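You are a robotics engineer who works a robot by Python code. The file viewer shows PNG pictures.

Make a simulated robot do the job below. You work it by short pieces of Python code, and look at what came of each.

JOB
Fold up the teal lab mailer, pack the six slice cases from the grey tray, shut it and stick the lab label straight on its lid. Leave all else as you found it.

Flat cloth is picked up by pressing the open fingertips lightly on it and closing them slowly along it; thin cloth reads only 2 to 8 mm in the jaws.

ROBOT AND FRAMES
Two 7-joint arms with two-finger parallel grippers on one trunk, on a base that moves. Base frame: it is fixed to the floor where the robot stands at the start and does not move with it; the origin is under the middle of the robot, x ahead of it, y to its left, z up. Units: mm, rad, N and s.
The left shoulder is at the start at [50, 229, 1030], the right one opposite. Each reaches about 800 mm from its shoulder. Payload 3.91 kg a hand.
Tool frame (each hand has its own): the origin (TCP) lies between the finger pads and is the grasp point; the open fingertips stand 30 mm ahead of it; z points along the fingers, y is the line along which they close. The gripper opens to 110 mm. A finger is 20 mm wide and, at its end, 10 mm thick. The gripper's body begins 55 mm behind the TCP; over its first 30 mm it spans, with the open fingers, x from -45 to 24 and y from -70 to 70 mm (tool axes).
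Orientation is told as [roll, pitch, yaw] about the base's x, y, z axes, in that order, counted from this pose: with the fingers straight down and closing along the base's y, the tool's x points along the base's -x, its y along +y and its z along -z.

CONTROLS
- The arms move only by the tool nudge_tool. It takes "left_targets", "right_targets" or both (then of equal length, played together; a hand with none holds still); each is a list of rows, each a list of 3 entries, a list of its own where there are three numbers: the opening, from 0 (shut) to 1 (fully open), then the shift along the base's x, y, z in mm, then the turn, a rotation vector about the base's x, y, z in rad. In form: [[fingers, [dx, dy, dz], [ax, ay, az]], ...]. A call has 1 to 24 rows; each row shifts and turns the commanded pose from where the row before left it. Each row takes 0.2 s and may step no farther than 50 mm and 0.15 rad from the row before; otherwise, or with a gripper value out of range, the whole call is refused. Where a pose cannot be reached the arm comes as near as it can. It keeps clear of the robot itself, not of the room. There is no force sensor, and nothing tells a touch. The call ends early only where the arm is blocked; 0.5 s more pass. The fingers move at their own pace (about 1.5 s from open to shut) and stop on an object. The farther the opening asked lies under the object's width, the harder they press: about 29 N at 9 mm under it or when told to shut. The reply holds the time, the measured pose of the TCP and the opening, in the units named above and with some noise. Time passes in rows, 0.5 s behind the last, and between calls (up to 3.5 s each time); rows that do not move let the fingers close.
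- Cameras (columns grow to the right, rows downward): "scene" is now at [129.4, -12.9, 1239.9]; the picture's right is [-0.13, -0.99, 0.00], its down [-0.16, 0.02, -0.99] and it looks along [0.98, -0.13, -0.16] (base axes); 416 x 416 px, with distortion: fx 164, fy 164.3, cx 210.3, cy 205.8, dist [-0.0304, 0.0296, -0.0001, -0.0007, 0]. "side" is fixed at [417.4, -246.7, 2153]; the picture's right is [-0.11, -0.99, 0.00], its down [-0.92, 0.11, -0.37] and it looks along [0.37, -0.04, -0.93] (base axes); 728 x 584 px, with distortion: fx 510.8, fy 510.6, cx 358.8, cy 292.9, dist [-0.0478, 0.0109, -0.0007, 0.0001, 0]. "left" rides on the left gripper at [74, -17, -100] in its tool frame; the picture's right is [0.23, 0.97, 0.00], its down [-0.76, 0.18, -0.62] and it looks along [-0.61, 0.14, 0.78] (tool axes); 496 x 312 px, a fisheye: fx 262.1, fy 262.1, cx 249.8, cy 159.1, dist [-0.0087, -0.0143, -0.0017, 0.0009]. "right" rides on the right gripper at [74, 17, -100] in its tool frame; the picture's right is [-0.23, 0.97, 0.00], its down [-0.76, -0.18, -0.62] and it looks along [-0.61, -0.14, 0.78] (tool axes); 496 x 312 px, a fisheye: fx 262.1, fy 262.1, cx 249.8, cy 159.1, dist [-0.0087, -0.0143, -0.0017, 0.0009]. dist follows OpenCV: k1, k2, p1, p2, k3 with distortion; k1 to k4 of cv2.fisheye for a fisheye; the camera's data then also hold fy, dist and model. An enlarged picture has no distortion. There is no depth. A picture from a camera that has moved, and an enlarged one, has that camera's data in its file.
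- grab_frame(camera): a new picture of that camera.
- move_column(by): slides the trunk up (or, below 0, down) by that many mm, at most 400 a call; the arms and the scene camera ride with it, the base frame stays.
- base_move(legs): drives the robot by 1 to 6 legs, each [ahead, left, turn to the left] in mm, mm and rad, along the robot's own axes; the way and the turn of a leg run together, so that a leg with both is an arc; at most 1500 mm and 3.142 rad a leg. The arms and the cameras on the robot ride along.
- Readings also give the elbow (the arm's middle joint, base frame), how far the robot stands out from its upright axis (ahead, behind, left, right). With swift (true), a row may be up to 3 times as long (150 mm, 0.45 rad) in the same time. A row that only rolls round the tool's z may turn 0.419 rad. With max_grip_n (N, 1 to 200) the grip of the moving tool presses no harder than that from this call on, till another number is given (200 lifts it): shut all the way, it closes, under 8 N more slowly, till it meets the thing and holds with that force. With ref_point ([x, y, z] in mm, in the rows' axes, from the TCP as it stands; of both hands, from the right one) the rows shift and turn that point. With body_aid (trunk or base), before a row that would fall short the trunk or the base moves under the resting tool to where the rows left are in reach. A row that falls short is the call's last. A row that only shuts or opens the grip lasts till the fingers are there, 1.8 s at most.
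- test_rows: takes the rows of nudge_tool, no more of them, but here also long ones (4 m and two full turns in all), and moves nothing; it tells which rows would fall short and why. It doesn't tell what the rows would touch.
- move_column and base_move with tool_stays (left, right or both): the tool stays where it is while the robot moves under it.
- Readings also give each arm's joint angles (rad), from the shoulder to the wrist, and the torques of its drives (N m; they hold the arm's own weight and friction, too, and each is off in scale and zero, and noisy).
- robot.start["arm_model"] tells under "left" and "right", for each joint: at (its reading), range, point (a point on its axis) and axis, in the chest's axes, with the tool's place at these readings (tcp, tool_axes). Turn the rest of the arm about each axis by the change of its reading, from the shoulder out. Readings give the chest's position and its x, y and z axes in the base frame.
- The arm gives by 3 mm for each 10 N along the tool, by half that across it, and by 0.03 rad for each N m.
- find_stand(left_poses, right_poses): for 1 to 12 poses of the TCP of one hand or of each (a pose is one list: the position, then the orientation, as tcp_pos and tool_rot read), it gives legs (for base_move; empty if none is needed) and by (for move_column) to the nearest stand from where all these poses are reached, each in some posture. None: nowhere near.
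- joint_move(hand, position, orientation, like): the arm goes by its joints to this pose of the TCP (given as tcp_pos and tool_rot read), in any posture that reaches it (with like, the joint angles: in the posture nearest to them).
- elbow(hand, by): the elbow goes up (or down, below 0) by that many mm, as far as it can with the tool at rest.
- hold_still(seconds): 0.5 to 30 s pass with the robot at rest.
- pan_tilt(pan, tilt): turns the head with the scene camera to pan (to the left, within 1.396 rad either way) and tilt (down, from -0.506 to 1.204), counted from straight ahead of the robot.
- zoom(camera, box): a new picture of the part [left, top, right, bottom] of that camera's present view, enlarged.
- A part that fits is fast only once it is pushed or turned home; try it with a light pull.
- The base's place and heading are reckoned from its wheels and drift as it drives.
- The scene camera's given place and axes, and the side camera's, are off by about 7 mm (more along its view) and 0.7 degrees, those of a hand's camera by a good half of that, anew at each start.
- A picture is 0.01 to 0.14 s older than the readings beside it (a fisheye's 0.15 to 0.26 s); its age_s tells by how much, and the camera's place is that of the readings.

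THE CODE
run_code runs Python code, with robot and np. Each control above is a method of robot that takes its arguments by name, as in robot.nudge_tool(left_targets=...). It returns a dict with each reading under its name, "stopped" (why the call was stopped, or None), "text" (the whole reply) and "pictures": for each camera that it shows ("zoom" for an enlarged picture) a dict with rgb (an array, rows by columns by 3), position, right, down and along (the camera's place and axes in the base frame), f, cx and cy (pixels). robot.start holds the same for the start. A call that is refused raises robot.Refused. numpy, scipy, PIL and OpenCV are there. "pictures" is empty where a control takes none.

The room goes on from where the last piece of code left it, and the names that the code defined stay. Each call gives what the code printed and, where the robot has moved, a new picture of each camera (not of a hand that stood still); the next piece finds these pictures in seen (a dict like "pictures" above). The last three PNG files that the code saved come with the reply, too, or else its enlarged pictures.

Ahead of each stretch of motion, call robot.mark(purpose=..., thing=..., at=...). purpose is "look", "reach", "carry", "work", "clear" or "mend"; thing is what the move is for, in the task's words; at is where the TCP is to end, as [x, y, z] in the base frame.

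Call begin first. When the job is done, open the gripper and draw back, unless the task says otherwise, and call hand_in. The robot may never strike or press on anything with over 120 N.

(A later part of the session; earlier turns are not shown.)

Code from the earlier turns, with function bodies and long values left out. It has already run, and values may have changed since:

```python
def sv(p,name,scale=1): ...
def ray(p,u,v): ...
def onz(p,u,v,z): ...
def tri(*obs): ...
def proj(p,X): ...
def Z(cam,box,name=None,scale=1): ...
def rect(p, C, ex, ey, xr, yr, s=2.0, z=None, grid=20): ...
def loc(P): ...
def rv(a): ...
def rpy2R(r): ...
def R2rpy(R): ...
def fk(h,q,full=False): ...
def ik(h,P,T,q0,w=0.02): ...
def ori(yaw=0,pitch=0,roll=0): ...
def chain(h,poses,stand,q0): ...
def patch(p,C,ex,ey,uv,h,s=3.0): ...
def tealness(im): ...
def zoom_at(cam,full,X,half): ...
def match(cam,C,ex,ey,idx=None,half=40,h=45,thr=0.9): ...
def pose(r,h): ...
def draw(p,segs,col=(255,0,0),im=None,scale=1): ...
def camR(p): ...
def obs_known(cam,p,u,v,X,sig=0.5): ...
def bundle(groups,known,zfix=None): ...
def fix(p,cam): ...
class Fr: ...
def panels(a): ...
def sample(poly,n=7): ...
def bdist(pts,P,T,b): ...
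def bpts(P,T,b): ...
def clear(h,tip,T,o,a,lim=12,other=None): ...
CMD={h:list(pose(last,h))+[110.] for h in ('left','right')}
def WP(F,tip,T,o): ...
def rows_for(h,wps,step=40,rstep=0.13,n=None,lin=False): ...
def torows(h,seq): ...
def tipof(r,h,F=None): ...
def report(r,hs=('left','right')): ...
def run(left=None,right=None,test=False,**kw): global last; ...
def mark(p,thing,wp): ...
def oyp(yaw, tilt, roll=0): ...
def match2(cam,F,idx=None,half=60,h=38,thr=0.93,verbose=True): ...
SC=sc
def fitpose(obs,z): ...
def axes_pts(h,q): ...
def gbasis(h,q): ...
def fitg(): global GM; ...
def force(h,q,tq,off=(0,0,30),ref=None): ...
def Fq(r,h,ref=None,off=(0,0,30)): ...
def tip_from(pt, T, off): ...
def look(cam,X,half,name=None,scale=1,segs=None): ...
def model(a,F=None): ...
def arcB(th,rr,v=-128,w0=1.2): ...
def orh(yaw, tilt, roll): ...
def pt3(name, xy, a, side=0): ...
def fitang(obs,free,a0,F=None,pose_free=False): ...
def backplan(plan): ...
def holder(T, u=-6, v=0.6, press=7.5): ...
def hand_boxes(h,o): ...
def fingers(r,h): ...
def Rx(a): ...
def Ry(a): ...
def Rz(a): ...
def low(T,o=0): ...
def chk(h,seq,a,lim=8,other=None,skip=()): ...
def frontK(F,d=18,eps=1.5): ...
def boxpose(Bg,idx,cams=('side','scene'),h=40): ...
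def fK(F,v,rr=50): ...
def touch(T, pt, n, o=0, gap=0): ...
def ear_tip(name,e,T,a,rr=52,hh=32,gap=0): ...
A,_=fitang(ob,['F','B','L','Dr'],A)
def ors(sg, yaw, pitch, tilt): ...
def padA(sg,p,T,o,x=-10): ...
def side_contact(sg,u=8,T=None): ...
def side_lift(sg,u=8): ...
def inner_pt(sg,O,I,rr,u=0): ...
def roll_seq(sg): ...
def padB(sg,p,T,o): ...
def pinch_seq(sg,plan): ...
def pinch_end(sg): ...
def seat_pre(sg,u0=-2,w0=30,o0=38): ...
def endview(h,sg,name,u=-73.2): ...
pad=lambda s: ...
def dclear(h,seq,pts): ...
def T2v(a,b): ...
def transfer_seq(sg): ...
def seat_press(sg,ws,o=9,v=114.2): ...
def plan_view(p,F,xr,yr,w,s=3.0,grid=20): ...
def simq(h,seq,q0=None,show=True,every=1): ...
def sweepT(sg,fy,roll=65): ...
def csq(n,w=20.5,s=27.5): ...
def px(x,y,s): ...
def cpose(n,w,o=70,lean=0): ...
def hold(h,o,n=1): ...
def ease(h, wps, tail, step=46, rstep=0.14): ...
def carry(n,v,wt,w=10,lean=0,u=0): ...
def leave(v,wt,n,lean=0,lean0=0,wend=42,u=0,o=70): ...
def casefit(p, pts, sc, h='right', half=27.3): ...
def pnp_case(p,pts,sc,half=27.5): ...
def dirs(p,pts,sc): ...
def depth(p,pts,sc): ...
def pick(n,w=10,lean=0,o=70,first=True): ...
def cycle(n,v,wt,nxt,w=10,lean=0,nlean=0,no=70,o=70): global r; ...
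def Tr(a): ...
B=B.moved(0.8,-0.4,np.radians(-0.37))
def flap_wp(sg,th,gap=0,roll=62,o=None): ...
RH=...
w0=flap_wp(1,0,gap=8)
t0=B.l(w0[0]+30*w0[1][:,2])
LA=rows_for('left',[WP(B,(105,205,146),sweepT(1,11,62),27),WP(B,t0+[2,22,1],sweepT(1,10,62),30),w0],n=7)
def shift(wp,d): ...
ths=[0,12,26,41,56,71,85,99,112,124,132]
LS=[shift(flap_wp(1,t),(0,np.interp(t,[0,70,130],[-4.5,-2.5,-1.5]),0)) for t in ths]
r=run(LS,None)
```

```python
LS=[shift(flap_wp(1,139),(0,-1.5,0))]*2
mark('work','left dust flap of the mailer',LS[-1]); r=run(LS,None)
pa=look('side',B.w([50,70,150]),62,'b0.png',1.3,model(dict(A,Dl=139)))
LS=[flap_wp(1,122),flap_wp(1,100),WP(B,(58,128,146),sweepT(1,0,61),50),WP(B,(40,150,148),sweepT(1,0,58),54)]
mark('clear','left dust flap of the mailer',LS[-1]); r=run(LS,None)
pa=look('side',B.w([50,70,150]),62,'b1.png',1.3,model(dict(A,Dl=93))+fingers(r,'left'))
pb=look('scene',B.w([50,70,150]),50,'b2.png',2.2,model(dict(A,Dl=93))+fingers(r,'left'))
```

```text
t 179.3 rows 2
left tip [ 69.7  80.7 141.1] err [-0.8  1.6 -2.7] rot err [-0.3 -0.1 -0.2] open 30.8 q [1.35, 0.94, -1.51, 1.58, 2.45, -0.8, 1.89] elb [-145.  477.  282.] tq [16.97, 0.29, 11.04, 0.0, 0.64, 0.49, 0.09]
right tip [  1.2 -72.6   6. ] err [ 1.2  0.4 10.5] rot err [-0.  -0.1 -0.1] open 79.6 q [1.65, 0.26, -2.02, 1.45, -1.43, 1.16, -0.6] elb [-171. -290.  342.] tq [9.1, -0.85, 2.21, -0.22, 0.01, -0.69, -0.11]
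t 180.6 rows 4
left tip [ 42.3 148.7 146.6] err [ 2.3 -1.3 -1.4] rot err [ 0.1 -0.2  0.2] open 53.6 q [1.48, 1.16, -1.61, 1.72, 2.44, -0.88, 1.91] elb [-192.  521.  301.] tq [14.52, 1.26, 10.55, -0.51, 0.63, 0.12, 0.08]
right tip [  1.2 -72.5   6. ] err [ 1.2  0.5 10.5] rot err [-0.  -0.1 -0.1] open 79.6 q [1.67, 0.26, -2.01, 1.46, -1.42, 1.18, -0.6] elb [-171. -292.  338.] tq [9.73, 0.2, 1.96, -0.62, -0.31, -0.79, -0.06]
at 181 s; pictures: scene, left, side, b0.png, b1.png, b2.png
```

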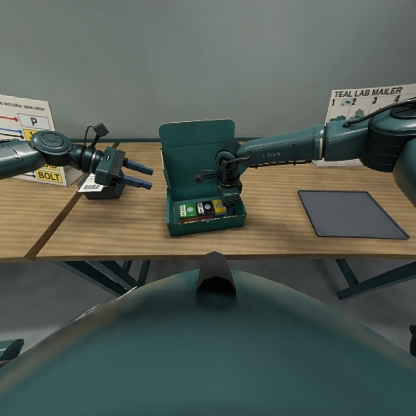

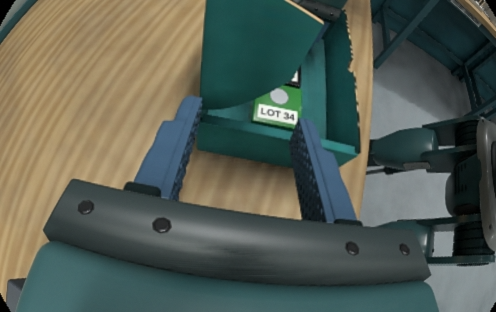

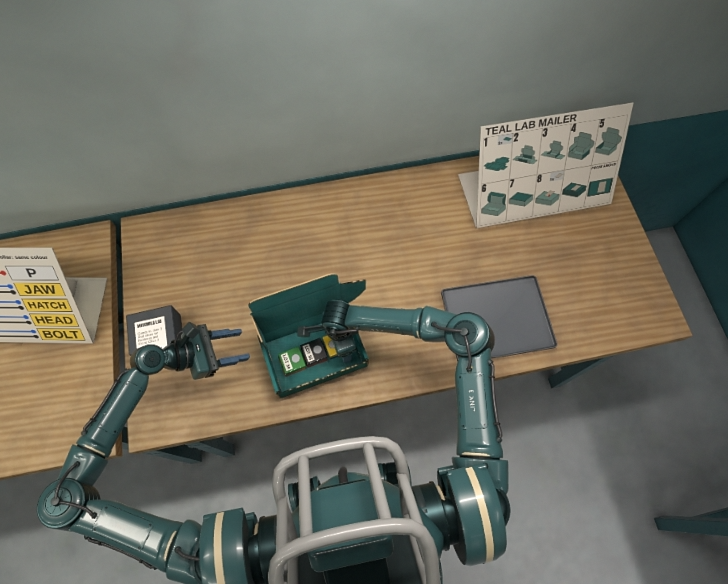

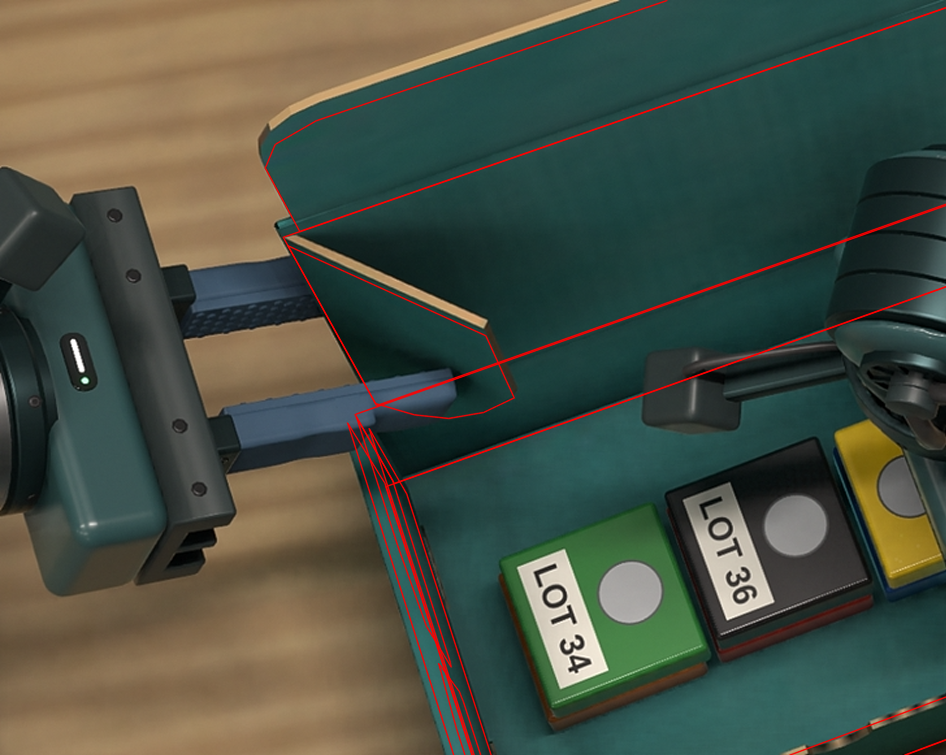

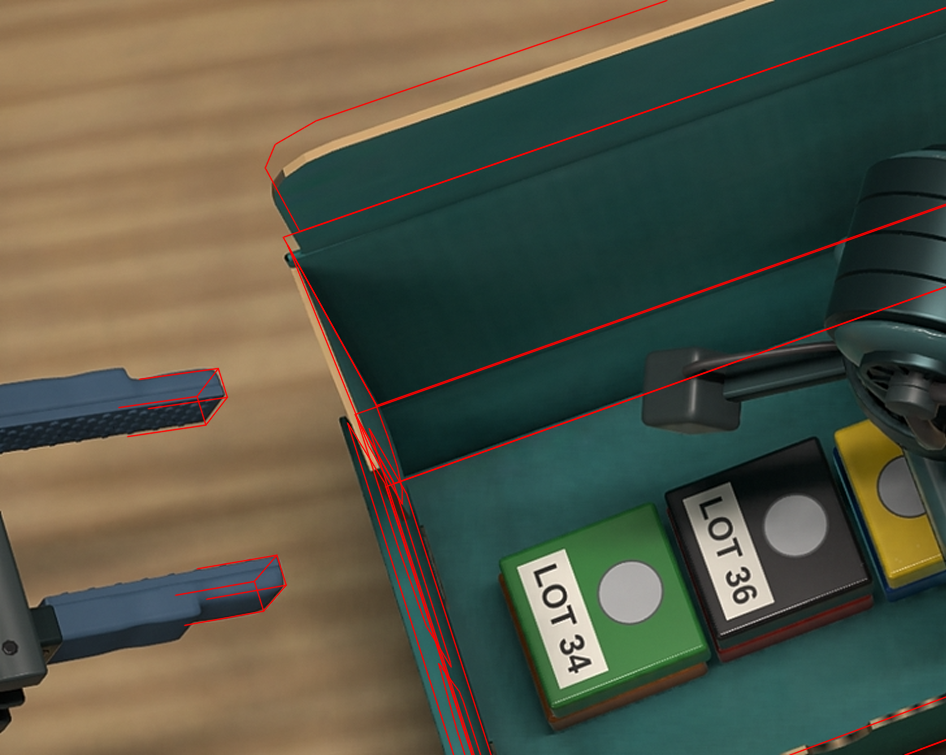

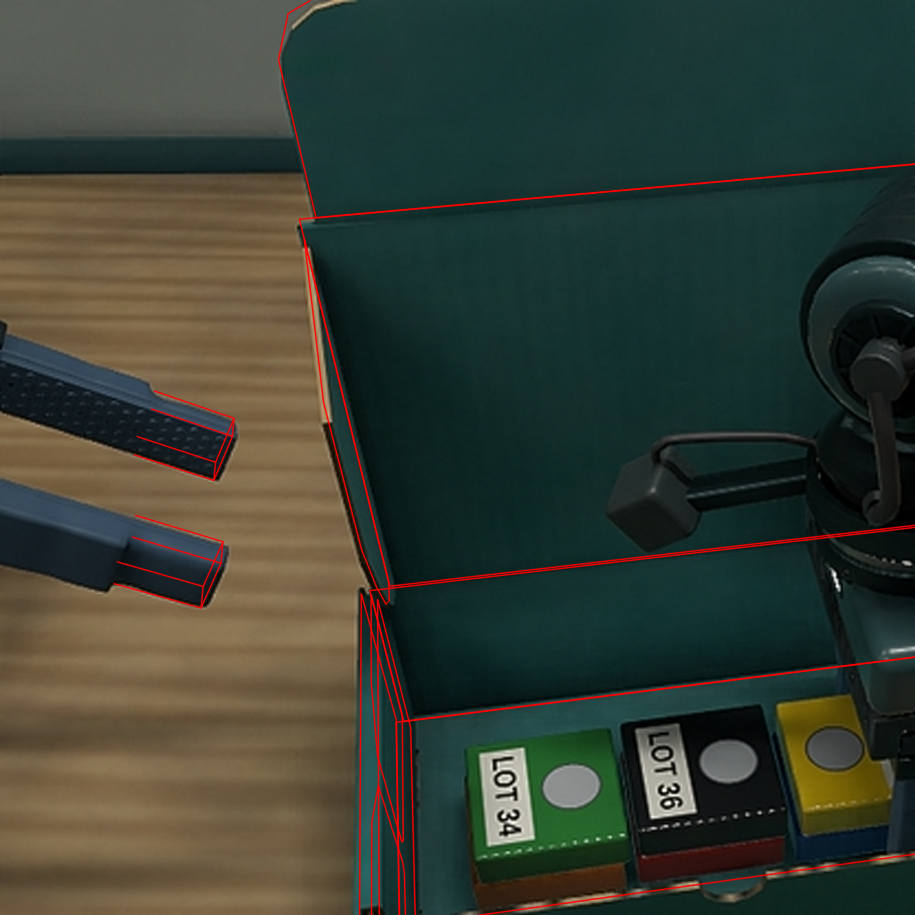

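```python
obs=[(pa,*px(374,470,1.3),'Dl',(263,165.3),0),(pb,*px(327,422,2.2),'Dl',(263,165.3),0),(pa,*px(290,259,1.3),'L',(290,105.5),0),(pb,*px(302,227,2.2),'L',(290,105.5),0)]
a,_=fitang(obs,['L','Dl'],dict(A,Dl=93))
print(B.l(tri((pa,*px(374,470,1.3)),(pb,*px(327,422,2.2)))[0]) if isinstance(tri((pa,*px(374,470,1.3)),(pb,*px(327,422,2.2))),tuple) else B.l(tri((pa,*px(374,470,1.3)),(pb,*px(327,422,2.2)))))
A.update(a); print(A, pt3('L',(290,0),A), pt3('T',(354.6,0),A))
look('side',B.w([50,-70,200]),62,'b1.png',1.3,model(A))
```

```text
{'L': 3.3, 'Dl': 92.9}  res [1.  0.7 0.1 1.7]
[ 17.7 104.  192.9]
{'B': 87, 'L': np.float64(3.2866248085666676), 'F': 88, 'Dr': 0, 'eFr': 90, 'eBr': 90, 'Or': 90, 'Ir': 180, 'eFl': 90, 'eBl': 90, 'Ol': 90, 'Il': 180, 'Dl': np.float64(92.92959899510447), 'T': 0} [ 79.2  -0.  219.9] [ 78.9   0.  285.6]
at 181 s; pictures: b1.png
```

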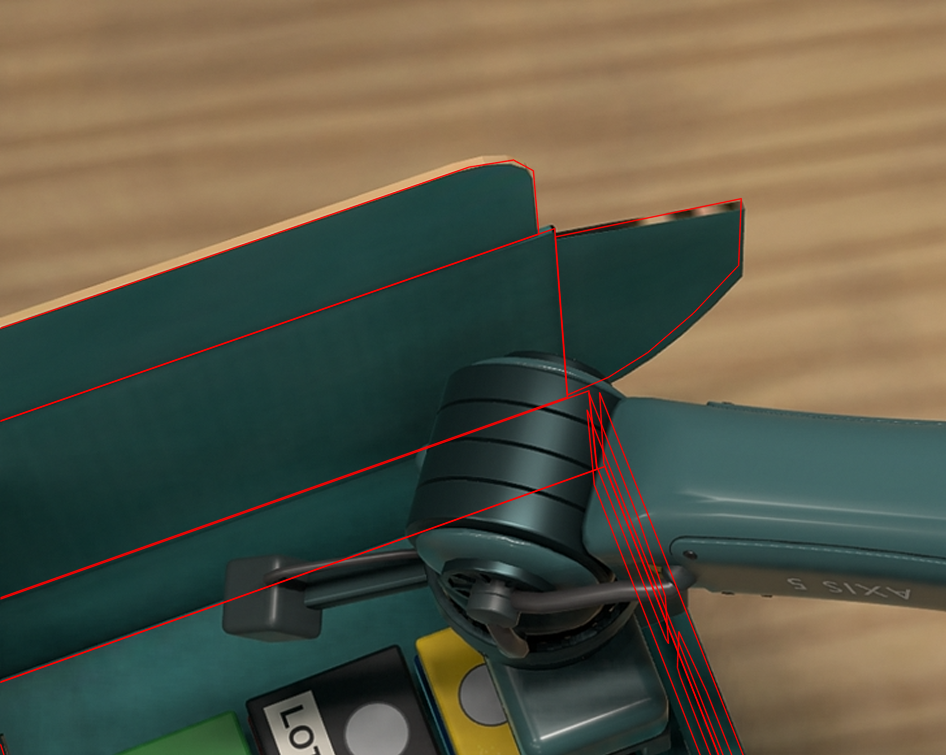

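```python
def tuck_wp(t,o,back=0,roll=42,v=-62,r0=22,a=None):
    a=a or A; c=pt3('L',(290,0),a); R=rv(np.array([0,-1.,0])*np.radians(t+a['B']+a['L']-90))
    T=R@ori(-90,0,roll); return WP(B,c+R@np.array([0,v,r0])-back*T[:,2],T,o)
RA=[WP(B,(0,-73,8),Tr(0),80),WP(B,(0,-73,45),Tr(0),76)]
keep=list(CMD['right']); CMD['right']=list(RA[-1])
RA+=rows_for('right',[WP(B,(0,-75,110),Tr(4),62),WP(B,(2,-88,200),Tr(20),44),WP(B,(22,-105,272),Tr(34),32),WP(B,(62,-112,303),Tr(41),30),tuck_wp(0,30,back=72)],step=44)
CMD['right']=keep
LH=rows_for('left',[WP(B,(0,158,140),Rz(4)@ori(62,0,-42),60),WP(B,(-45,118,122),ori(25,0,-16),68),WP(B,(-52,60,100),ori(3,0,-2),70),WP(B,(-51,45,55),ori(0),70)],step=44,rstep=0.145)
LH+=[WP(B,(-51,45,w),ori(0),70) for w in (22,6,-1,-4)]
print(len(RA),len(LH))
chk('left',LH,A,7,other=('right',RA)); chk('right',RA[1:],A,8)
RP=[tuck_wp(0,30,back=b) for b in (40,14,0)]+[tuck_wp(0,14),tuck_wp(0,4),tuck_wp(0,4)]
ts=list(np.linspace(0,98,13)[1:]); RT=[tuck_wp(t,4) for t in ts]
chk('right',RP,A,5,other=('left',[LH[-1]]),skip=('-T',)); chk('right',RT,lambda i:dict(A,T=ts[i]),6,other=('left',[LH[-1]]),skip=('fA-T','fB-T','fA2-T','fB2-T'))
simq('left',LH,every=4); simq('right',RA+RP+RT,every=3)
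```

```text
10 18
left 15 [-51.  45.   6.] ['fA-base 3', 'fA-table 6.0', 'fB-base 3', 'fB-table 6.0']
left 16 [-51.  45.  -1.] ['fA-base -4', 'fA-table -1.0', 'fB-base -4', 'fB-table -1.0']
left 17 [-51.  45.  -4.] ['fA-base -4', 'fA-table -4.0', 'fB-base -4', 'fB-table -4.0']
0 [ 27. 154. 146.] [1.5, 1.19, -1.63, 1.79, 2.34, -0.89, 1.89] e 0.0 0.000 wr 412 elb [ 461.  281. 1169.]
4 [-12. 156. 137.] [1.63, 1.18, -1.67, 1.99, 1.97, -1.0, 1.85] e 0.0 0.000 wr 366 elb [ 463.  281. 1185.]
8 [-43. 125. 124.] [1.72, 0.95, -1.71, 2.06, 1.75, -1.2, 1.77] e 0.0 0.000 wr 348 elb [ 524.  246. 1206.]
12 [-52.  58.  98.] [1.74, 0.52, -1.78, 1.9, 1.68, -1.38, 1.58] e 0.0 0.000 wr 388 elb [ 612.  148. 1223.]
16 [-51.  45.  -1.] [1.57, 0.41, -1.9, 1.79, 1.5, -1.25, 1.56] e 0.0 0.000 wr 413 elb [ 630.  120. 1173.]
17 [-51.  45.  -4.] [1.57, 0.41, -1.9, 1.78, 1.49, -1.25, 1.56] e 0.0 0.000 wr 414 elb [ 630.  119. 1172.]
0 [  0. -73.   8.] [1.67, 0.26, -2.01, 1.47, -1.42, 1.17, -0.59] e 0.0 0.000 wr 480 elb [ 685. -506. 1201.]
3 [  0. -75. 122.] [1.83, 0.38, -1.87, 1.54, -1.25, 1.3, -0.67] e 0.0 0.000 wr 466 elb [ 671. -542. 1250.]
6 [  7. -96. 232.] [1.86, 0.58, -1.66, 1.47, -0.99, 1.37, -0.87] e 0.0 0.000 wr 479 elb [ 647. -600. 1255.]
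9 [  79. -110.  295.] [1.8, 0.44, -1.52, 0.95, -0.81, 1.52, -1.16] e 0.0 0.000 wr 561 elb [ 667. -559. 1245.]
12 [ 79. -62. 242.] [1.72, 0.41, -1.55, 1.07, -0.84, 1.35, -1.11] e 0.0 0.000 wr 545 elb [ 674. -550. 1222.]
15 [ 79. -62. 242.] [1.72, 0.41, -1.55, 1.07, -0.84, 1.35, -1.11] e 0.0 0.000 wr 545 elb [ 674. -550. 1222.]
18 [ 70. -62. 240.] [1.7, 0.65, -1.55, 1.53, -1.08, 0.93, -1.14] e 0.0 0.000 wr 467 elb [ 646. -617. 1213.]
21 [ 63. -62. 234.] [1.65, 0.81, -1.61, 1.85, -1.49, 0.51, -1.07] e 0.0 0.000 wr 400 elb [ 620. -659. 1197.]
24 [ 58. -62. 226.] [1.26, 0.88, -1.37, 1.99, -2.31, 0.3, -0.82] e 0.0 0.000 wr 365 elb [ 598. -676. 1119.]
27 [ 57. -62. 217.] [0.75, 0.77, -0.98, 1.94, -2.8, 0.06, -0.98] e 0.0 0.000 wr 379 elb [ 561. -655. 1016.]
at 181 s; pictures: none, as the robot has not moved
```

```python
def tuck_wp(t,o,back=0,roll=22,v=-72,r0=24,a=None):
    a=a or A; c=pt3('L',(290,0),a); R=rv(np.array([0,-1.,0])*np.radians(t+a['B']+a['L']-90))
    T=R@ori(-90,0,roll); return WP(B,c+R@np.array([0,v,r0])-back*T[:,2],T,o)
RA=[WP(B,(0,-73,8),Tr(0),80),WP(B,(0,-73,45),Tr(0),76)]
keep=list(CMD['right']); CMD['right']=list(RA[-1])
RA+=rows_for('right',[WP(B,(0,-75,110),Tr(3),62),WP(B,(2,-82,200),Tr(12),44),WP(B,(22,-92,275),Tr(19),32),WP(B,(58,-96,306),Tr(22),30),tuck_wp(0,30,back=62)],step=44)
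CMD['right']=keep
chk('left',LH[:15],A,7,other=('right',RA)); chk('right',RA[1:],A,8)
RP=[tuck_wp(0,30,back=b) for b in (36,12,0)]+[tuck_wp(0,14),tuck_wp(0,4),tuck_wp(0,4)]
RT=[tuck_wp(t,4) for t in ts]
chk('right',RP,A,5,other=('left',[LH[-1]]),skip=('fA-T','fB-T','fA2-T','fB2-T')); chk('right',RT,lambda i:dict(A,T=ts[i]),6,other=('left',[LH[-1]]),skip=('fA-T','fB-T','fA2-T','fB2-T'))
simq('right',RA+RP+RT,every=3)
run(None,RA+RP+RT,test=True)
```

```text
0 [  0. -73.   8.] [1.67, 0.26, -2.01, 1.47, -1.42, 1.17, -0.59] e 0.0 0.000 wr 480 elb [ 685. -506. 1201.]
3 [  0. -76. 131.] [1.85, 0.37, -1.87, 1.53, -1.24, 1.33, -0.66] e 0.0 0.000 wr 467 elb [ 670. -539. 1255.]
6 [ 15. -90. 260.] [1.95, 0.46, -1.69, 1.37, -1.02, 1.49, -0.83] e 0.0 0.000 wr 498 elb [ 652. -565. 1284.]
9 [ 79. -85. 277.] [1.9, 0.28, -1.65, 0.95, -0.98, 1.57, -1.04] e 0.0 0.000 wr 561 elb [ 670. -511. 1277.]
12 [ 79. -72. 244.] [1.86, 0.29, -1.67, 1.01, -1.01, 1.49, -1.01] e 0.0 0.000 wr 553 elb [ 674. -512. 1263.]
15 [ 76. -72. 244.] [1.88, 0.39, -1.67, 1.23, -1.09, 1.33, -0.95] e 0.0 0.000 wr 521 elb [ 666. -544. 1266.]
18 [ 66. -72. 240.] [1.91, 0.62, -1.73, 1.74, -1.51, 0.92, -0.69] e 0.0 0.000 wr 425 elb [ 639. -610. 1264.]
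21 [ 59. -72. 233.] [1.75, 0.76, -1.7, 2.06, -2.33, 0.77, -0.26] e 0.0 0.000 wr 348 elb [ 626. -647. 1219.]
24 [ 55. -72. 223.] [0.43, 0.31, -0.49, 2.17, -2.83, 0.92, -1.27] e 0.0 0.000 wr 321 elb [ 525. -540.  916.]
26 [ 55. -72. 216.] [0.23, 0.22, -0.42, 2.09, -2.83, 0.48, -1.58] e 0.0 0.000 wr 341 elb [ 470. -517.  887.]
every row is in reach
at 181 s; pictures: scene, side
```

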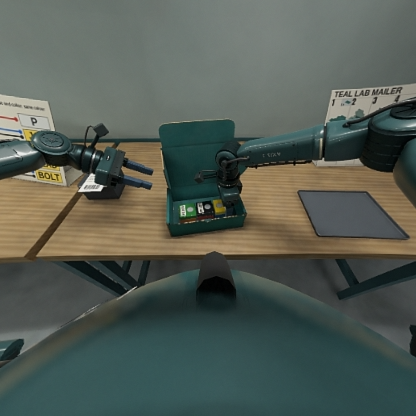

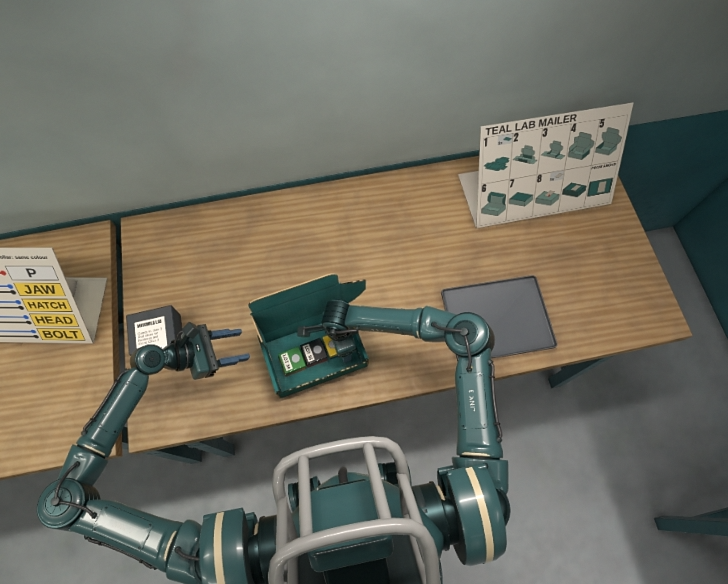

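```python
q0=simq('right',RA[:6],show=False)
for roll in (50,58,66,75):
    print('roll',roll)
    q=simq('right',[WP(B,(20,-150,260),Tr(roll*0.7),30),tuck_wp(0,4,back=50,roll=roll,v=-66,r0=30)],q0,show=False)
    simq('right',[tuck_wp(t,4,roll=roll,v=-66,r0=30) for t in np.linspace(0,98,15)],q,every=3)
```

```text
roll 50
0 [ 79. -66. 250.] [1.66, 0.46, -1.5, 1.07, -0.76, 1.33, -1.18] e 0.0 0.000 wr 545 elb [ 672. -563. 1208.]
3 [ 68. -66. 248.] [1.63, 0.65, -1.47, 1.45, -0.92, 0.99, -1.27] e 0.0 0.000 wr 484 elb [ 647. -619. 1196.]
6 [ 59. -66. 242.] [1.55, 0.8, -1.47, 1.72, -1.11, 0.66, -1.39] e 0.0 0.000 wr 428 elb [ 622. -657. 1177.]
9 [ 52. -66. 233.] [1.43, 0.89, -1.47, 1.89, -1.31, 0.33, -1.57] e 0.0 0.000 wr 391 elb [ 601. -679. 1152.]
12 [ 49. -66. 223.] [1.06, 0.89, -1.21, 1.92, -1.29, 0.15, -2.09] e 0.0 0.000 wr 382 elb [ 580. -680. 1083.]
14 [ 50. -66. 216.] [0.64, 0.71, -0.77, 1.87, -1.13, 0.29, -2.69] e 0.0 0.000 wr 394 elb [ 548. -645.  992.]
roll 58
0 [ 79. -66. 250.] [1.59, 0.49, -1.45, 1.07, -0.68, 1.3, -1.24] e 0.0 0.000 wr 545 elb [ 670. -572. 1188.]
3 [ 68. -66. 248.] [1.54, 0.66, -1.4, 1.4, -0.8, 1.0, -1.42] e 0.0 0.000 wr 493 elb [ 647. -620. 1174.]
6 [ 59. -66. 242.] [1.43, 0.78, -1.35, 1.63, -0.92, 0.73, -1.64] e 0.0 0.000 wr 447 elb [ 623. -653. 1150.]
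9 [ 52. -66. 233.] [1.24, 0.85, -1.24, 1.77, -0.98, 0.51, -1.98] e 0.0 0.000 wr 416 elb [ 602. -670. 1114.]
12 [ 49. -66. 223.] [0.92, 0.81, -0.99, 1.81, -0.94, 0.42, -2.5] e 0.0 0.000 wr 409 elb [ 578. -664. 1051.]
14 [ 50. -66. 216.] [0.66, 0.67, -0.71, 1.76, -0.96, 0.52, -2.86] e 0.0 0.000 wr 419 elb [ 557. -634.  990.]
roll 66
0 [ 79. -66. 250.] [1.52, 0.51, -1.4, 1.06, -0.58, 1.28, -1.32] e 0.0 0.000 wr 546 elb [ 667. -578. 1169.]
3 [ 68. -66. 248.] [1.45, 0.65, -1.34, 1.34, -0.68, 1.04, -1.56] e 0.0 0.000 wr 504 elb [ 647. -618. 1153.]
6 [ 59. -66. 242.] [1.33, 0.75, -1.25, 1.53, -0.76, 0.83, -1.84] e 0.0 0.000 wr 467 elb [ 626. -644. 1128.]
9 [ 52. -66. 233.] [1.15, 0.79, -1.13, 1.65, -0.79, 0.68, -2.22] e 0.0 0.000 wr 444 elb [ 607. -656. 1092.]
12 [ 49. -66. 223.] [0.91, 0.75, -0.93, 1.67, -0.78, 0.64, -2.68] e 0.0 0.000 wr 439 elb [ 587. -649. 1043.]
14 [ 50. -66. 216.] [0.74, 0.65, -0.73, 1.64, -0.83, 0.72, -2.97] e 0.0 0.000 wr 446 elb [ 573. -627. 1000.]
roll 75
0 [ 79. -66. 250.] [1.43, 0.52, -1.34, 1.05, -0.49, 1.27, -1.4] e 0.0 0.000 wr 548 elb [ 664. -581. 1145.]
3 [ 68. -66. 248.] [1.35, 0.62, -1.26, 1.25, -0.56, 1.11, -1.69] e 0.0 0.000 wr 518 elb [ 648. -609. 1129.]
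6 [ 59. -66. 242.] [1.24, 0.68, -1.17, 1.4, -0.62, 0.98, -2.01] e 0.0 0.000 wr 492 elb [ 632. -628. 1105.]
9 [ 52. -66. 233.] [1.1, 0.7, -1.05, 1.49, -0.66, 0.89, -2.38] e 0.0 0.000 wr 476 elb [ 616. -636. 1076.]
12 [ 49. -66. 223.] [0.94, 0.67, -0.9, 1.51, -0.69, 0.89, -2.78] e 0.0 0.000 wr 473 elb [ 602. -629. 1040.]
14 [ 50. -66. 216.] [0.77, 0.54, -0.65, 1.48, -0.87, 1.0, -2.97] e 0.0 0.000 wr 478 elb [ 589. -600.  996.]
at 181 s; pictures: none, as the robot has not moved
```

```python
def AL(t): return dict(A,L=A['L']-22*(t/98)**1.5,T=t)
def tw(t,o,back=0,a=None): return tuck_wp(t,o,back=back,roll=60,v=-66,r0=30,a=a or AL(t))
RA=[WP(B,(0,-73,8),Tr(0),80),WP(B,(0,-73,45),Tr(0),76)]
keep=list(CMD['right']); CMD['right']=list(RA[-1])
RA+=rows_for('right',[WP(B,(0,-78,110),Tr(10),62),WP(B,(2,-105,185),Tr(32),44),WP(B,(25,-130,250),Tr(50),32),WP(B,(62,-130,280),Tr(59),30),tw(0,30,back=54)],step=44,rstep=0.145)
CMD['right']=keep
chk('left',LH[:15],A,7,other=('right',RA)); chk('right',RA[1:],A,8)
RP=[tw(0,30,back=b) for b in (30,10,0)]+[tw(0,14),tw(0,4),tw(0,4)]
ts=list(np.linspace(0,98,12)[1:]); RT=[tw(t,4) for t in ts]
sk=('fA-T','fB-T','fA2-T','fB2-T')
chk('right',RP,A,5,other=('left',[LH[-1]]),skip=sk); chk('right',RT,lambda i:AL(ts[i]),8,other=('left',[LH[-1]]),skip=sk)
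simq('right',RA+RP+RT,every=3); print(len(RA))
_=run(None,RA+RP+RT,test=True)
```

```text
0 [  0. -73.   8.] [1.67, 0.26, -2.01, 1.47, -1.42, 1.17, -0.59] e 0.0 0.000 wr 480 elb [ 685. -506. 1201.]
3 [ -0. -81. 126.] [1.79, 0.48, -1.82, 1.56, -1.2, 1.24, -0.74] e 0.0 0.000 wr 462 elb [ 664. -571. 1236.]
6 [   7. -116.  210.] [1.72, 0.72, -1.6, 1.49, -0.89, 1.28, -1.04] e 0.0 0.000 wr 476 elb [ 635. -636. 1214.]
9 [  79. -113.  277.] [1.62, 0.54, -1.43, 0.98, -0.62, 1.42, -1.29] e 0.0 0.000 wr 557 elb [ 664. -586. 1196.]
12 [ 79. -66. 250.] [1.58, 0.49, -1.45, 1.07, -0.65, 1.29, -1.27] e 0.0 0.000 wr 545 elb [ 669. -574. 1184.]
15 [ 79. -66. 250.] [1.58, 0.49, -1.45, 1.07, -0.65, 1.29, -1.27] e 0.0 0.000 wr 545 elb [ 669. -574. 1184.]
18 [ 75. -66. 247.] [1.51, 0.65, -1.39, 1.37, -0.77, 0.99, -1.5] e 0.0 0.000 wr 497 elb [ 648. -618. 1167.]
21 [ 81. -66. 240.] [1.39, 0.72, -1.31, 1.52, -0.86, 0.76, -1.78] e 0.0 0.000 wr 469 elb [ 633. -638. 1139.]
24 [ 94. -66. 227.] [1.2, 0.72, -1.18, 1.55, -0.89, 0.62, -2.16] e 0.0 0.000 wr 463 elb [ 623. -638. 1098.]
26 [105. -66. 217.] [1.06, 0.67, -1.05, 1.51, -0.87, 0.59, -2.47] e 0.0 0.000 wr 471 elb [ 617. -626. 1064.]
10
every row is in reach
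at 181 s; pictures: scene, side
```

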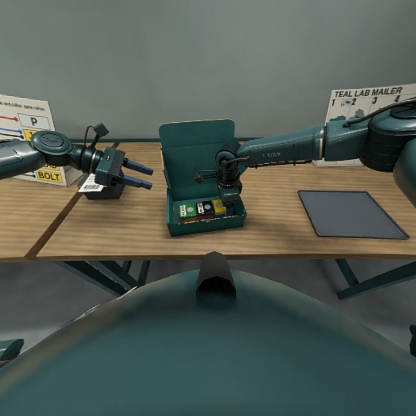

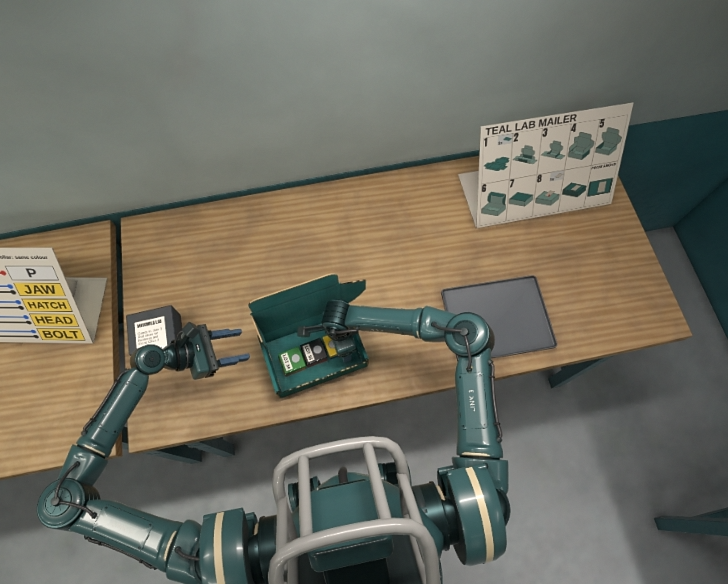

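```python
RA=[WP(B,(0,-73,8),Tr(0),80),WP(B,(0,-73,40),Tr(0),76)]
keep=list(CMD['right']); CMD['right']=list(RA[-1])
RA+=rows_for('right',[WP(B,(-1,-78,110),Tr(10),62),WP(B,(0,-105,185),Tr(32),44),WP(B,(22,-130,250),Tr(50),32),WP(B,(62,-130,280),Tr(59),30),tw(0,30,back=54)],n=14)
CMD['right']=keep
chk('left',LH[:15],A,7,other=('right',RA)); chk('right',RA[1:],A,8)
mark('reach','tuck flap of the mailer',tw(0,30)); r=run(LH,RA); print('F',Fq(r,'left'))
pa=look('side',B.w([60,-70,220]),62,'b1.png',1.3,model(A)+fingers(r,'right'))
pb=look('scene',B.w([20,0,140]),70,'b2.png',2.2,model(A)+fingers(r,'right'))
```

```text
t 185.3 rows 18
left tip [-52.   45.2   4.4] err [-1.   0.2  8.4] rot err [0.1 0.  0.1] open 69.6 q [1.58, 0.42, -1.88, 1.79, 1.51, -1.27, 1.55] elb [-77. 329. 314.] tq [6.88, 0.08, 1.53, -1.52, -0.48, 0.67, 0.04]
right tip [  80.  -113.2  277.4] err [ 1.1 -0.4  0.5] rot err [-0.2  0.   0.2] open 29.7 q [1.62, 0.52, -1.41, 0.95, -0.64, 1.44, -1.29] elb [-209. -358.  334.] tq [18.14, -0.51, 6.0, 0.3, 0.63, -0.43, -0.08]
F [-3.4  2.4 26.7]
at 185 s; pictures: scene, right, left, side, b1.png, b2.png
```

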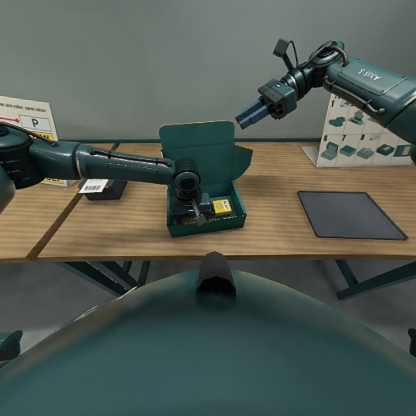

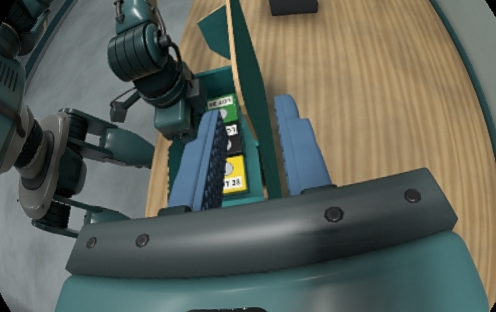

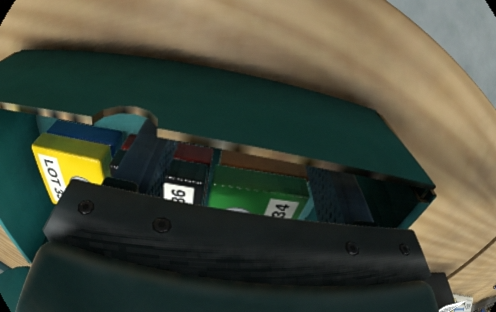

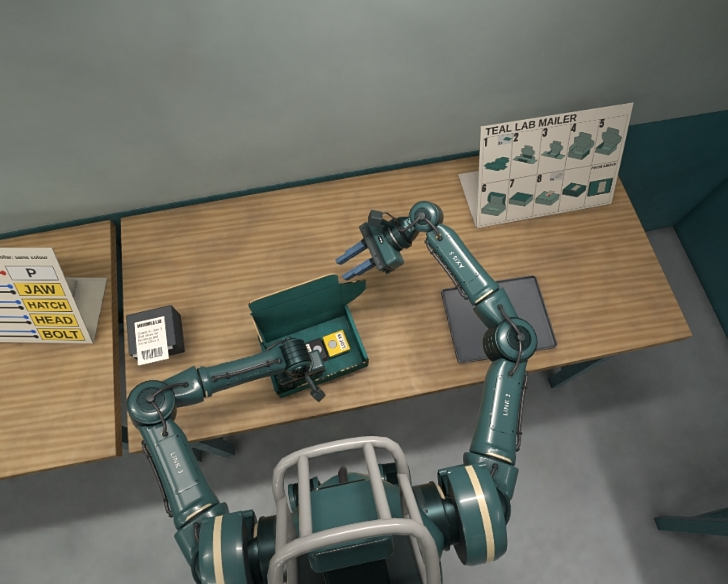

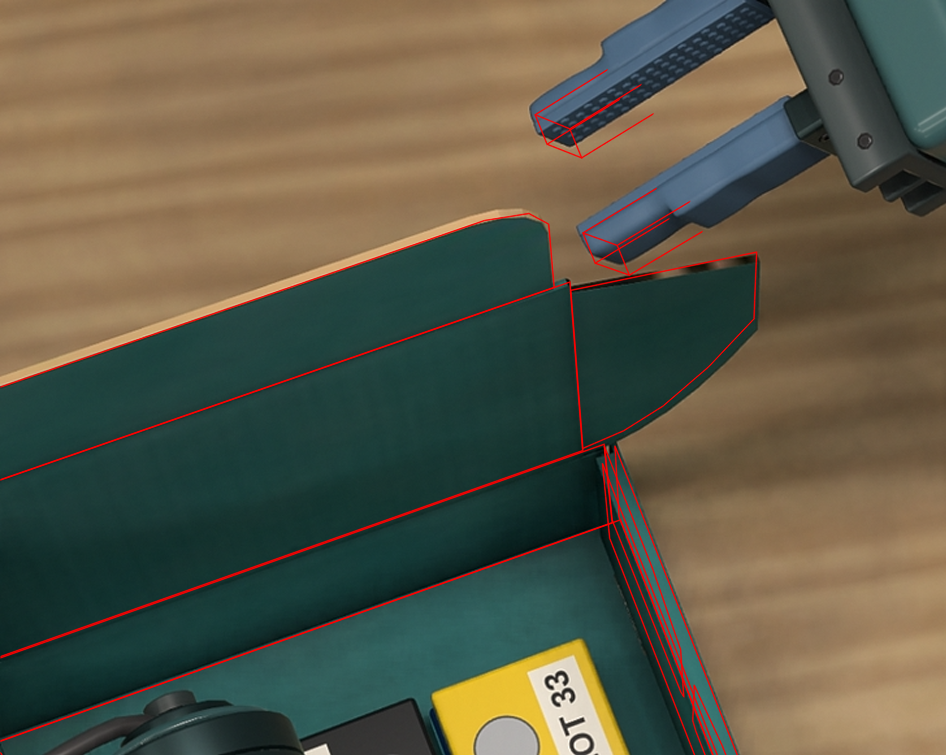

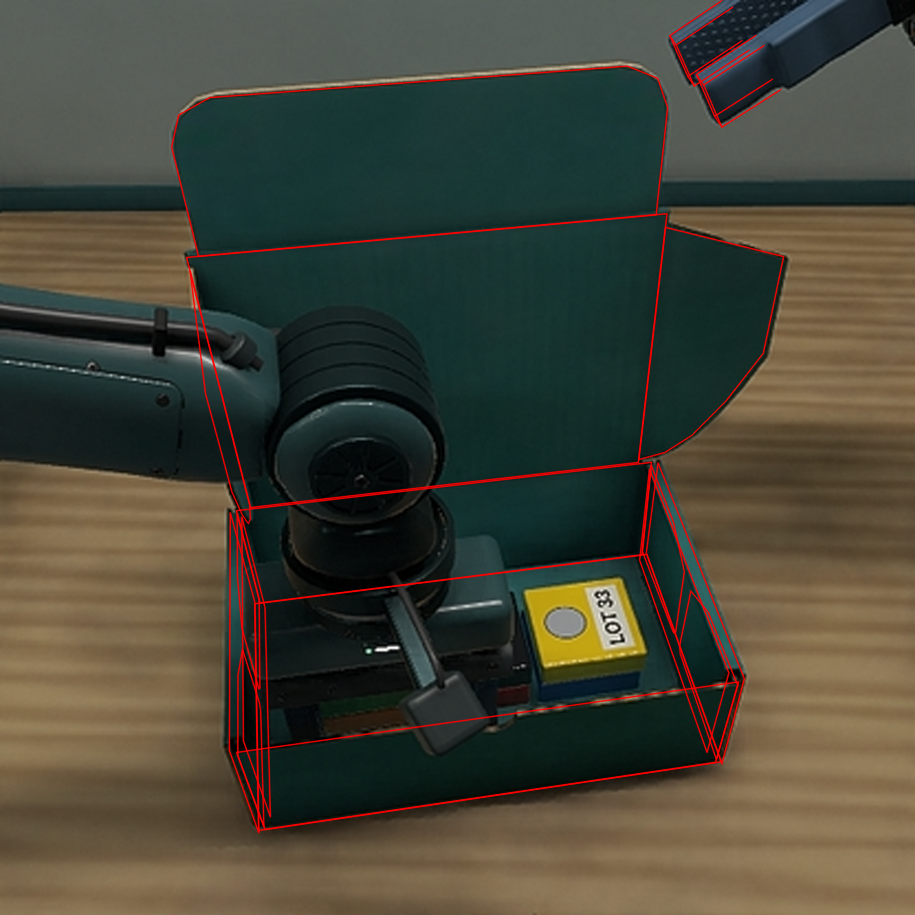

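```python
d=(-3,-1,0)
RP=[shift(w,d) for w in [tw(0,30,back=b) for b in (28,8)]+[tw(0,18),tw(0,4),tw(0,4)]]
RT=[shift(tw(t,4),d) for t in ts]
mark('work','tuck flap of the mailer',RT[-1]); r=run(None,RP+RT); print('F',Fq(r,'right'),Fq(r,'left'))
pa=look('side',B.w([80,-50,200]),70,'b1.png',1.3,model(AL(98))+fingers(r,'right'))
pb=look('scene',B.w([60,0,160]),70,'b2.png',2.2,model(AL(98))+fingers(r,'right'))
```

```text
t 189.6 rows 16
left tip [-51.9  45.1   4.4] err [-0.9  0.1  8.4] rot err [-0.1 -0.1  0.1] open 69.6 q [1.58, 0.42, -1.88, 1.79, 1.51, -1.27, 1.55] elb [-75. 329. 316.] tq [6.65, -0.02, 1.69, -1.32, -0.28, 0.49, 0.03]
right tip [101.3 -67.5 223.1] err [-1.1 -0.5  6.5] rot err [-0.3 -0.2 -0.1] open 4.7 q [1.09, 0.69, -1.07, 1.53, -0.86, 0.58, -2.45] elb [-270. -396.  210.] tq [11.97, 2.55, 4.68, 0.22, -0.26, -0.27, -0.21]
F [-3.5 -0.7  8.4] [-2.4  1.9 25.9]
at 190 s; pictures: scene, right, side, b1.png, b2.png
```

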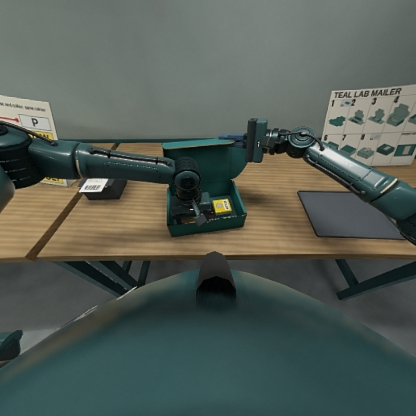

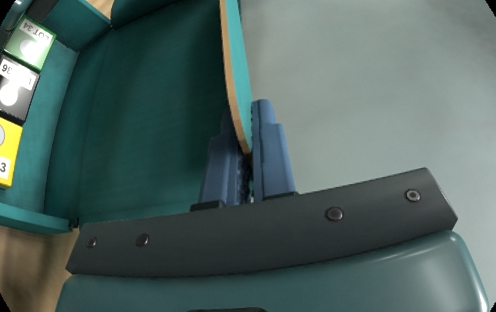

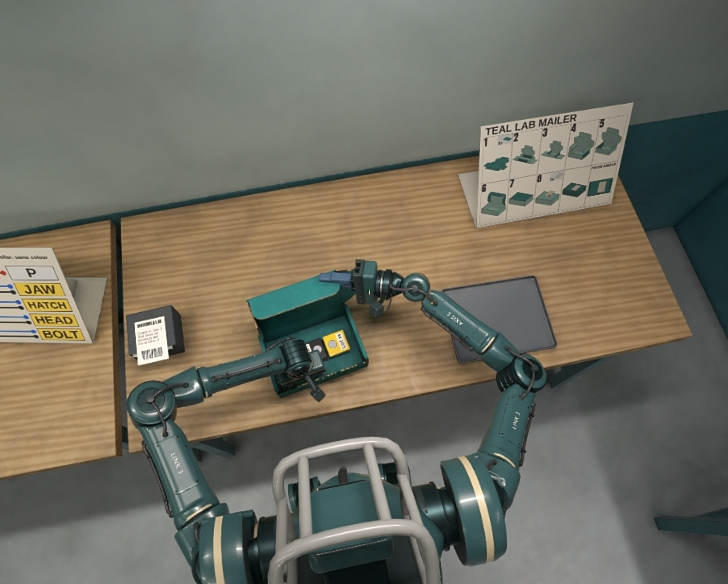

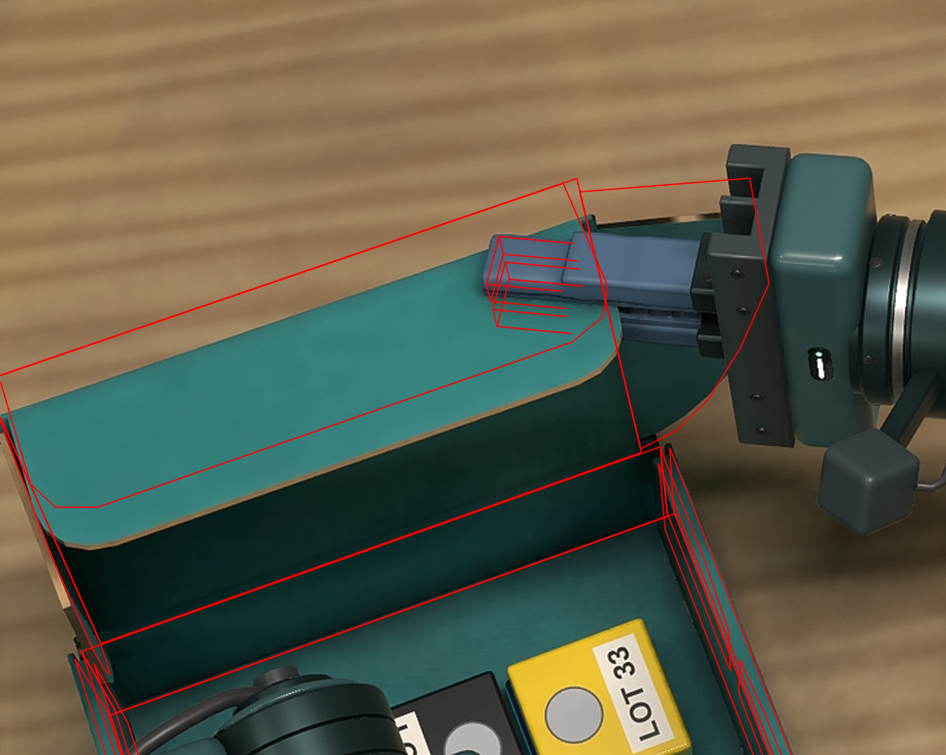

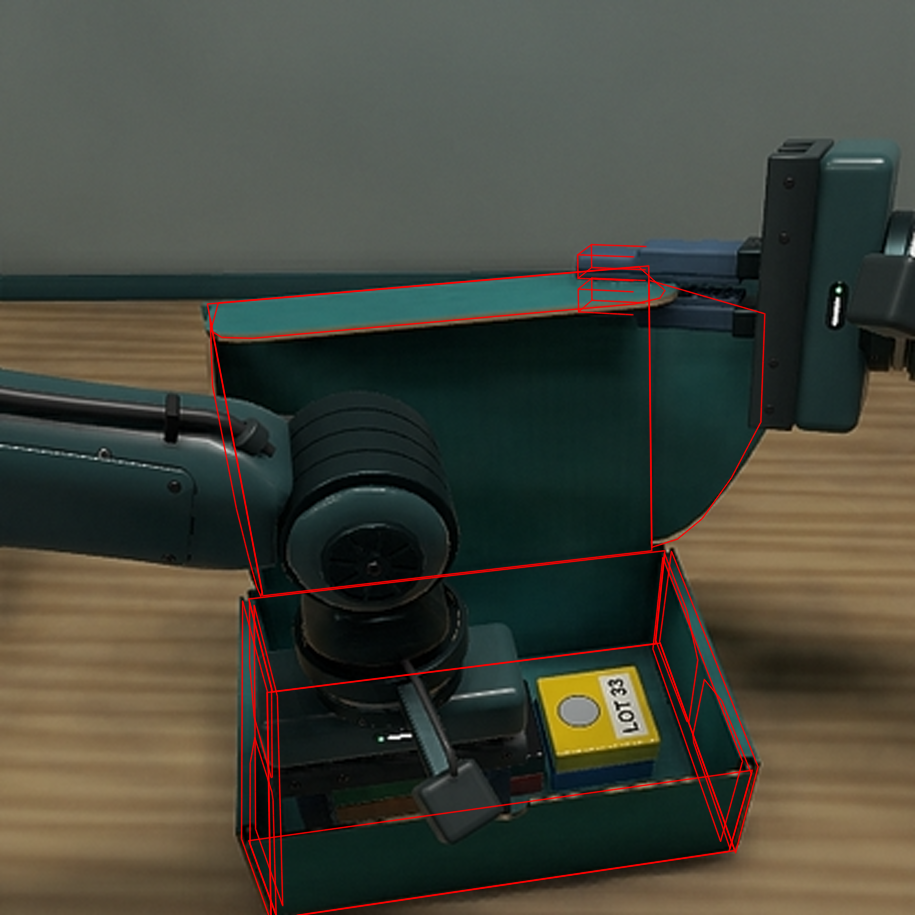

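```python
obs=[(pa,*px(592,219,1.3),'L',(290,-105.5),0),(pb,*px(204,306,2.2),'L',(290,105.5),0),(pa,*px(95,547,1.3),'T',(354.6,82),0),(pb,*px(232,341,2.2),'T',(354.6,82),0),(pa,*px(583,379,1.3),'T',(354.6,-82),0),(pb,*px(650,305,2.2),'T',(354.6,-82),0)]
a1,_=fitang(obs,['L','T'],AL(98)); print(pt3('L',(290,0),a1),pt3('T',(354.6,0),a1))
sv(robot.zoom(camera='right',box=[150,0,330,210])['pictures']['zoom'],'a0.png',1.4)
```

```text
{'L': -10.9, 'T': 87.2}  res [0.9 2.4 4.2 6.3 1.8 2. ]
[115.4  -0.  215.6] [ 52.6   0.  234.5]
at 190 s; pictures: a0.png
```

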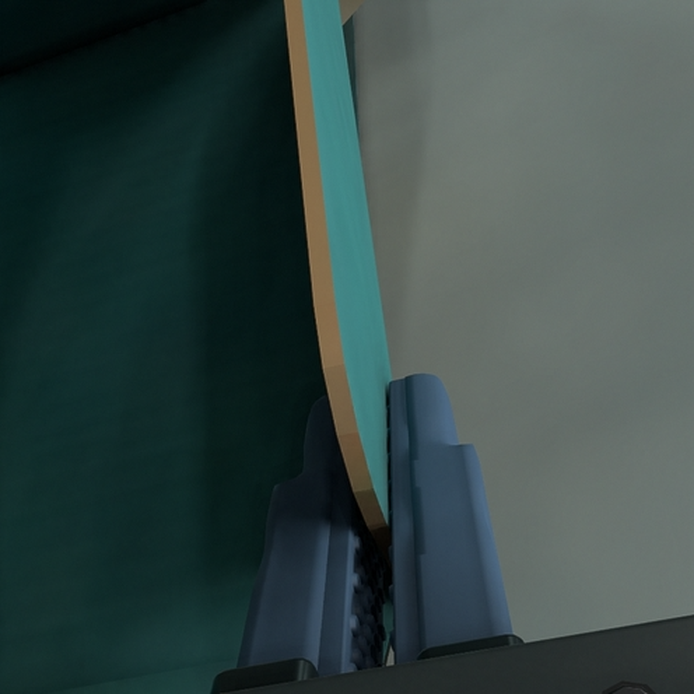

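```python
w=tuple(CMD['right'])
R1=[shift(w,(-14,0,5)),shift(w,(-28,0,9)),shift(w,(-28,0,9))]
A2=dict(A,L=1)
def tw2(t,o,back=0,r0=26): return shift(tuck_wp(t,o,back=back,roll=60,v=-66,r0=r0,a=A2),(-2,-1,0))
keep=list(CMD['right']); CMD['right']=list(R1[-1])
w0=flap_wp(-1,0,gap=16); t0=B.l(w0[0]+30*w0[1][:,2])
R2=rows_for('right',[tw2(66,20),tw2(54,32,back=10,r0=28),tw2(44,32,back=56,r0=34),WP(B,(78,-168,236),rv(np.array([0,-1.,0])*np.radians(22))@sweepT(-1,4),30),WP(B,(t0[0],-176,190),sweepT(-1,9),30),shift(w0,(0,2,0))],step=36,rstep=0.145)
CMD['right']=keep
print(len(R2),[B.l(p+30*t[:,2]).round().tolist() for p,t,o in R2])
chk('right',R2,dict(A2,T=55),6); simq('right',R1+R2,every=4)
```

```text
11 [[62.0, -66.0, 229.0], [59.0, -69.0, 234.0], [57.0, -76.0, 241.0], [45.0, -105.0, 262.0], [43.0, -130.0, 263.0], [60.0, -155.0, 250.0], [79.0, -168.0, 235.0], [99.0, -173.0, 221.0], [116.0, -176.0, 204.0], [120.0, -175.0, 181.0], [120.0, -166.0, 143.0]]
right 0 [ 62. -66. 229.] ['fA-T -3', 'fA2-T -7']
right 1 [ 59. -69. 234.] ['fA-T 4', 'fA2-T 2']
0 [ 88. -67. 222.] [1.06, 0.72, -1.07, 1.6, -0.86, 0.55, -2.44] e 0.0 0.000 wr 454 elb [ 609. -641. 1069.]
4 [ 59. -69. 234.] [1.25, 0.82, -1.24, 1.7, -0.89, 0.59, -2.01] e 0.0 0.000 wr 433 elb [ 608. -663. 1115.]
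8 [  60. -155.  250.] [1.41, 0.85, -1.28, 1.39, -0.68, 1.07, -1.71] e 0.0 0.000 wr 494 elb [ 610. -669. 1149.]
12 [ 120. -175.  181.] [1.43, 0.53, -1.39, 0.75, -0.62, 1.39, -1.5] e 0.0 0.000 wr 583 elb [ 663. -583. 1143.]
13 [ 120. -166.  143.] [1.38, 0.52, -1.41, 0.78, -0.65, 1.32, -1.52] e 0.0 0.000 wr 579 elb [ 661. -582. 1129.]
at 190 s; pictures: none, as the robot has not moved
```

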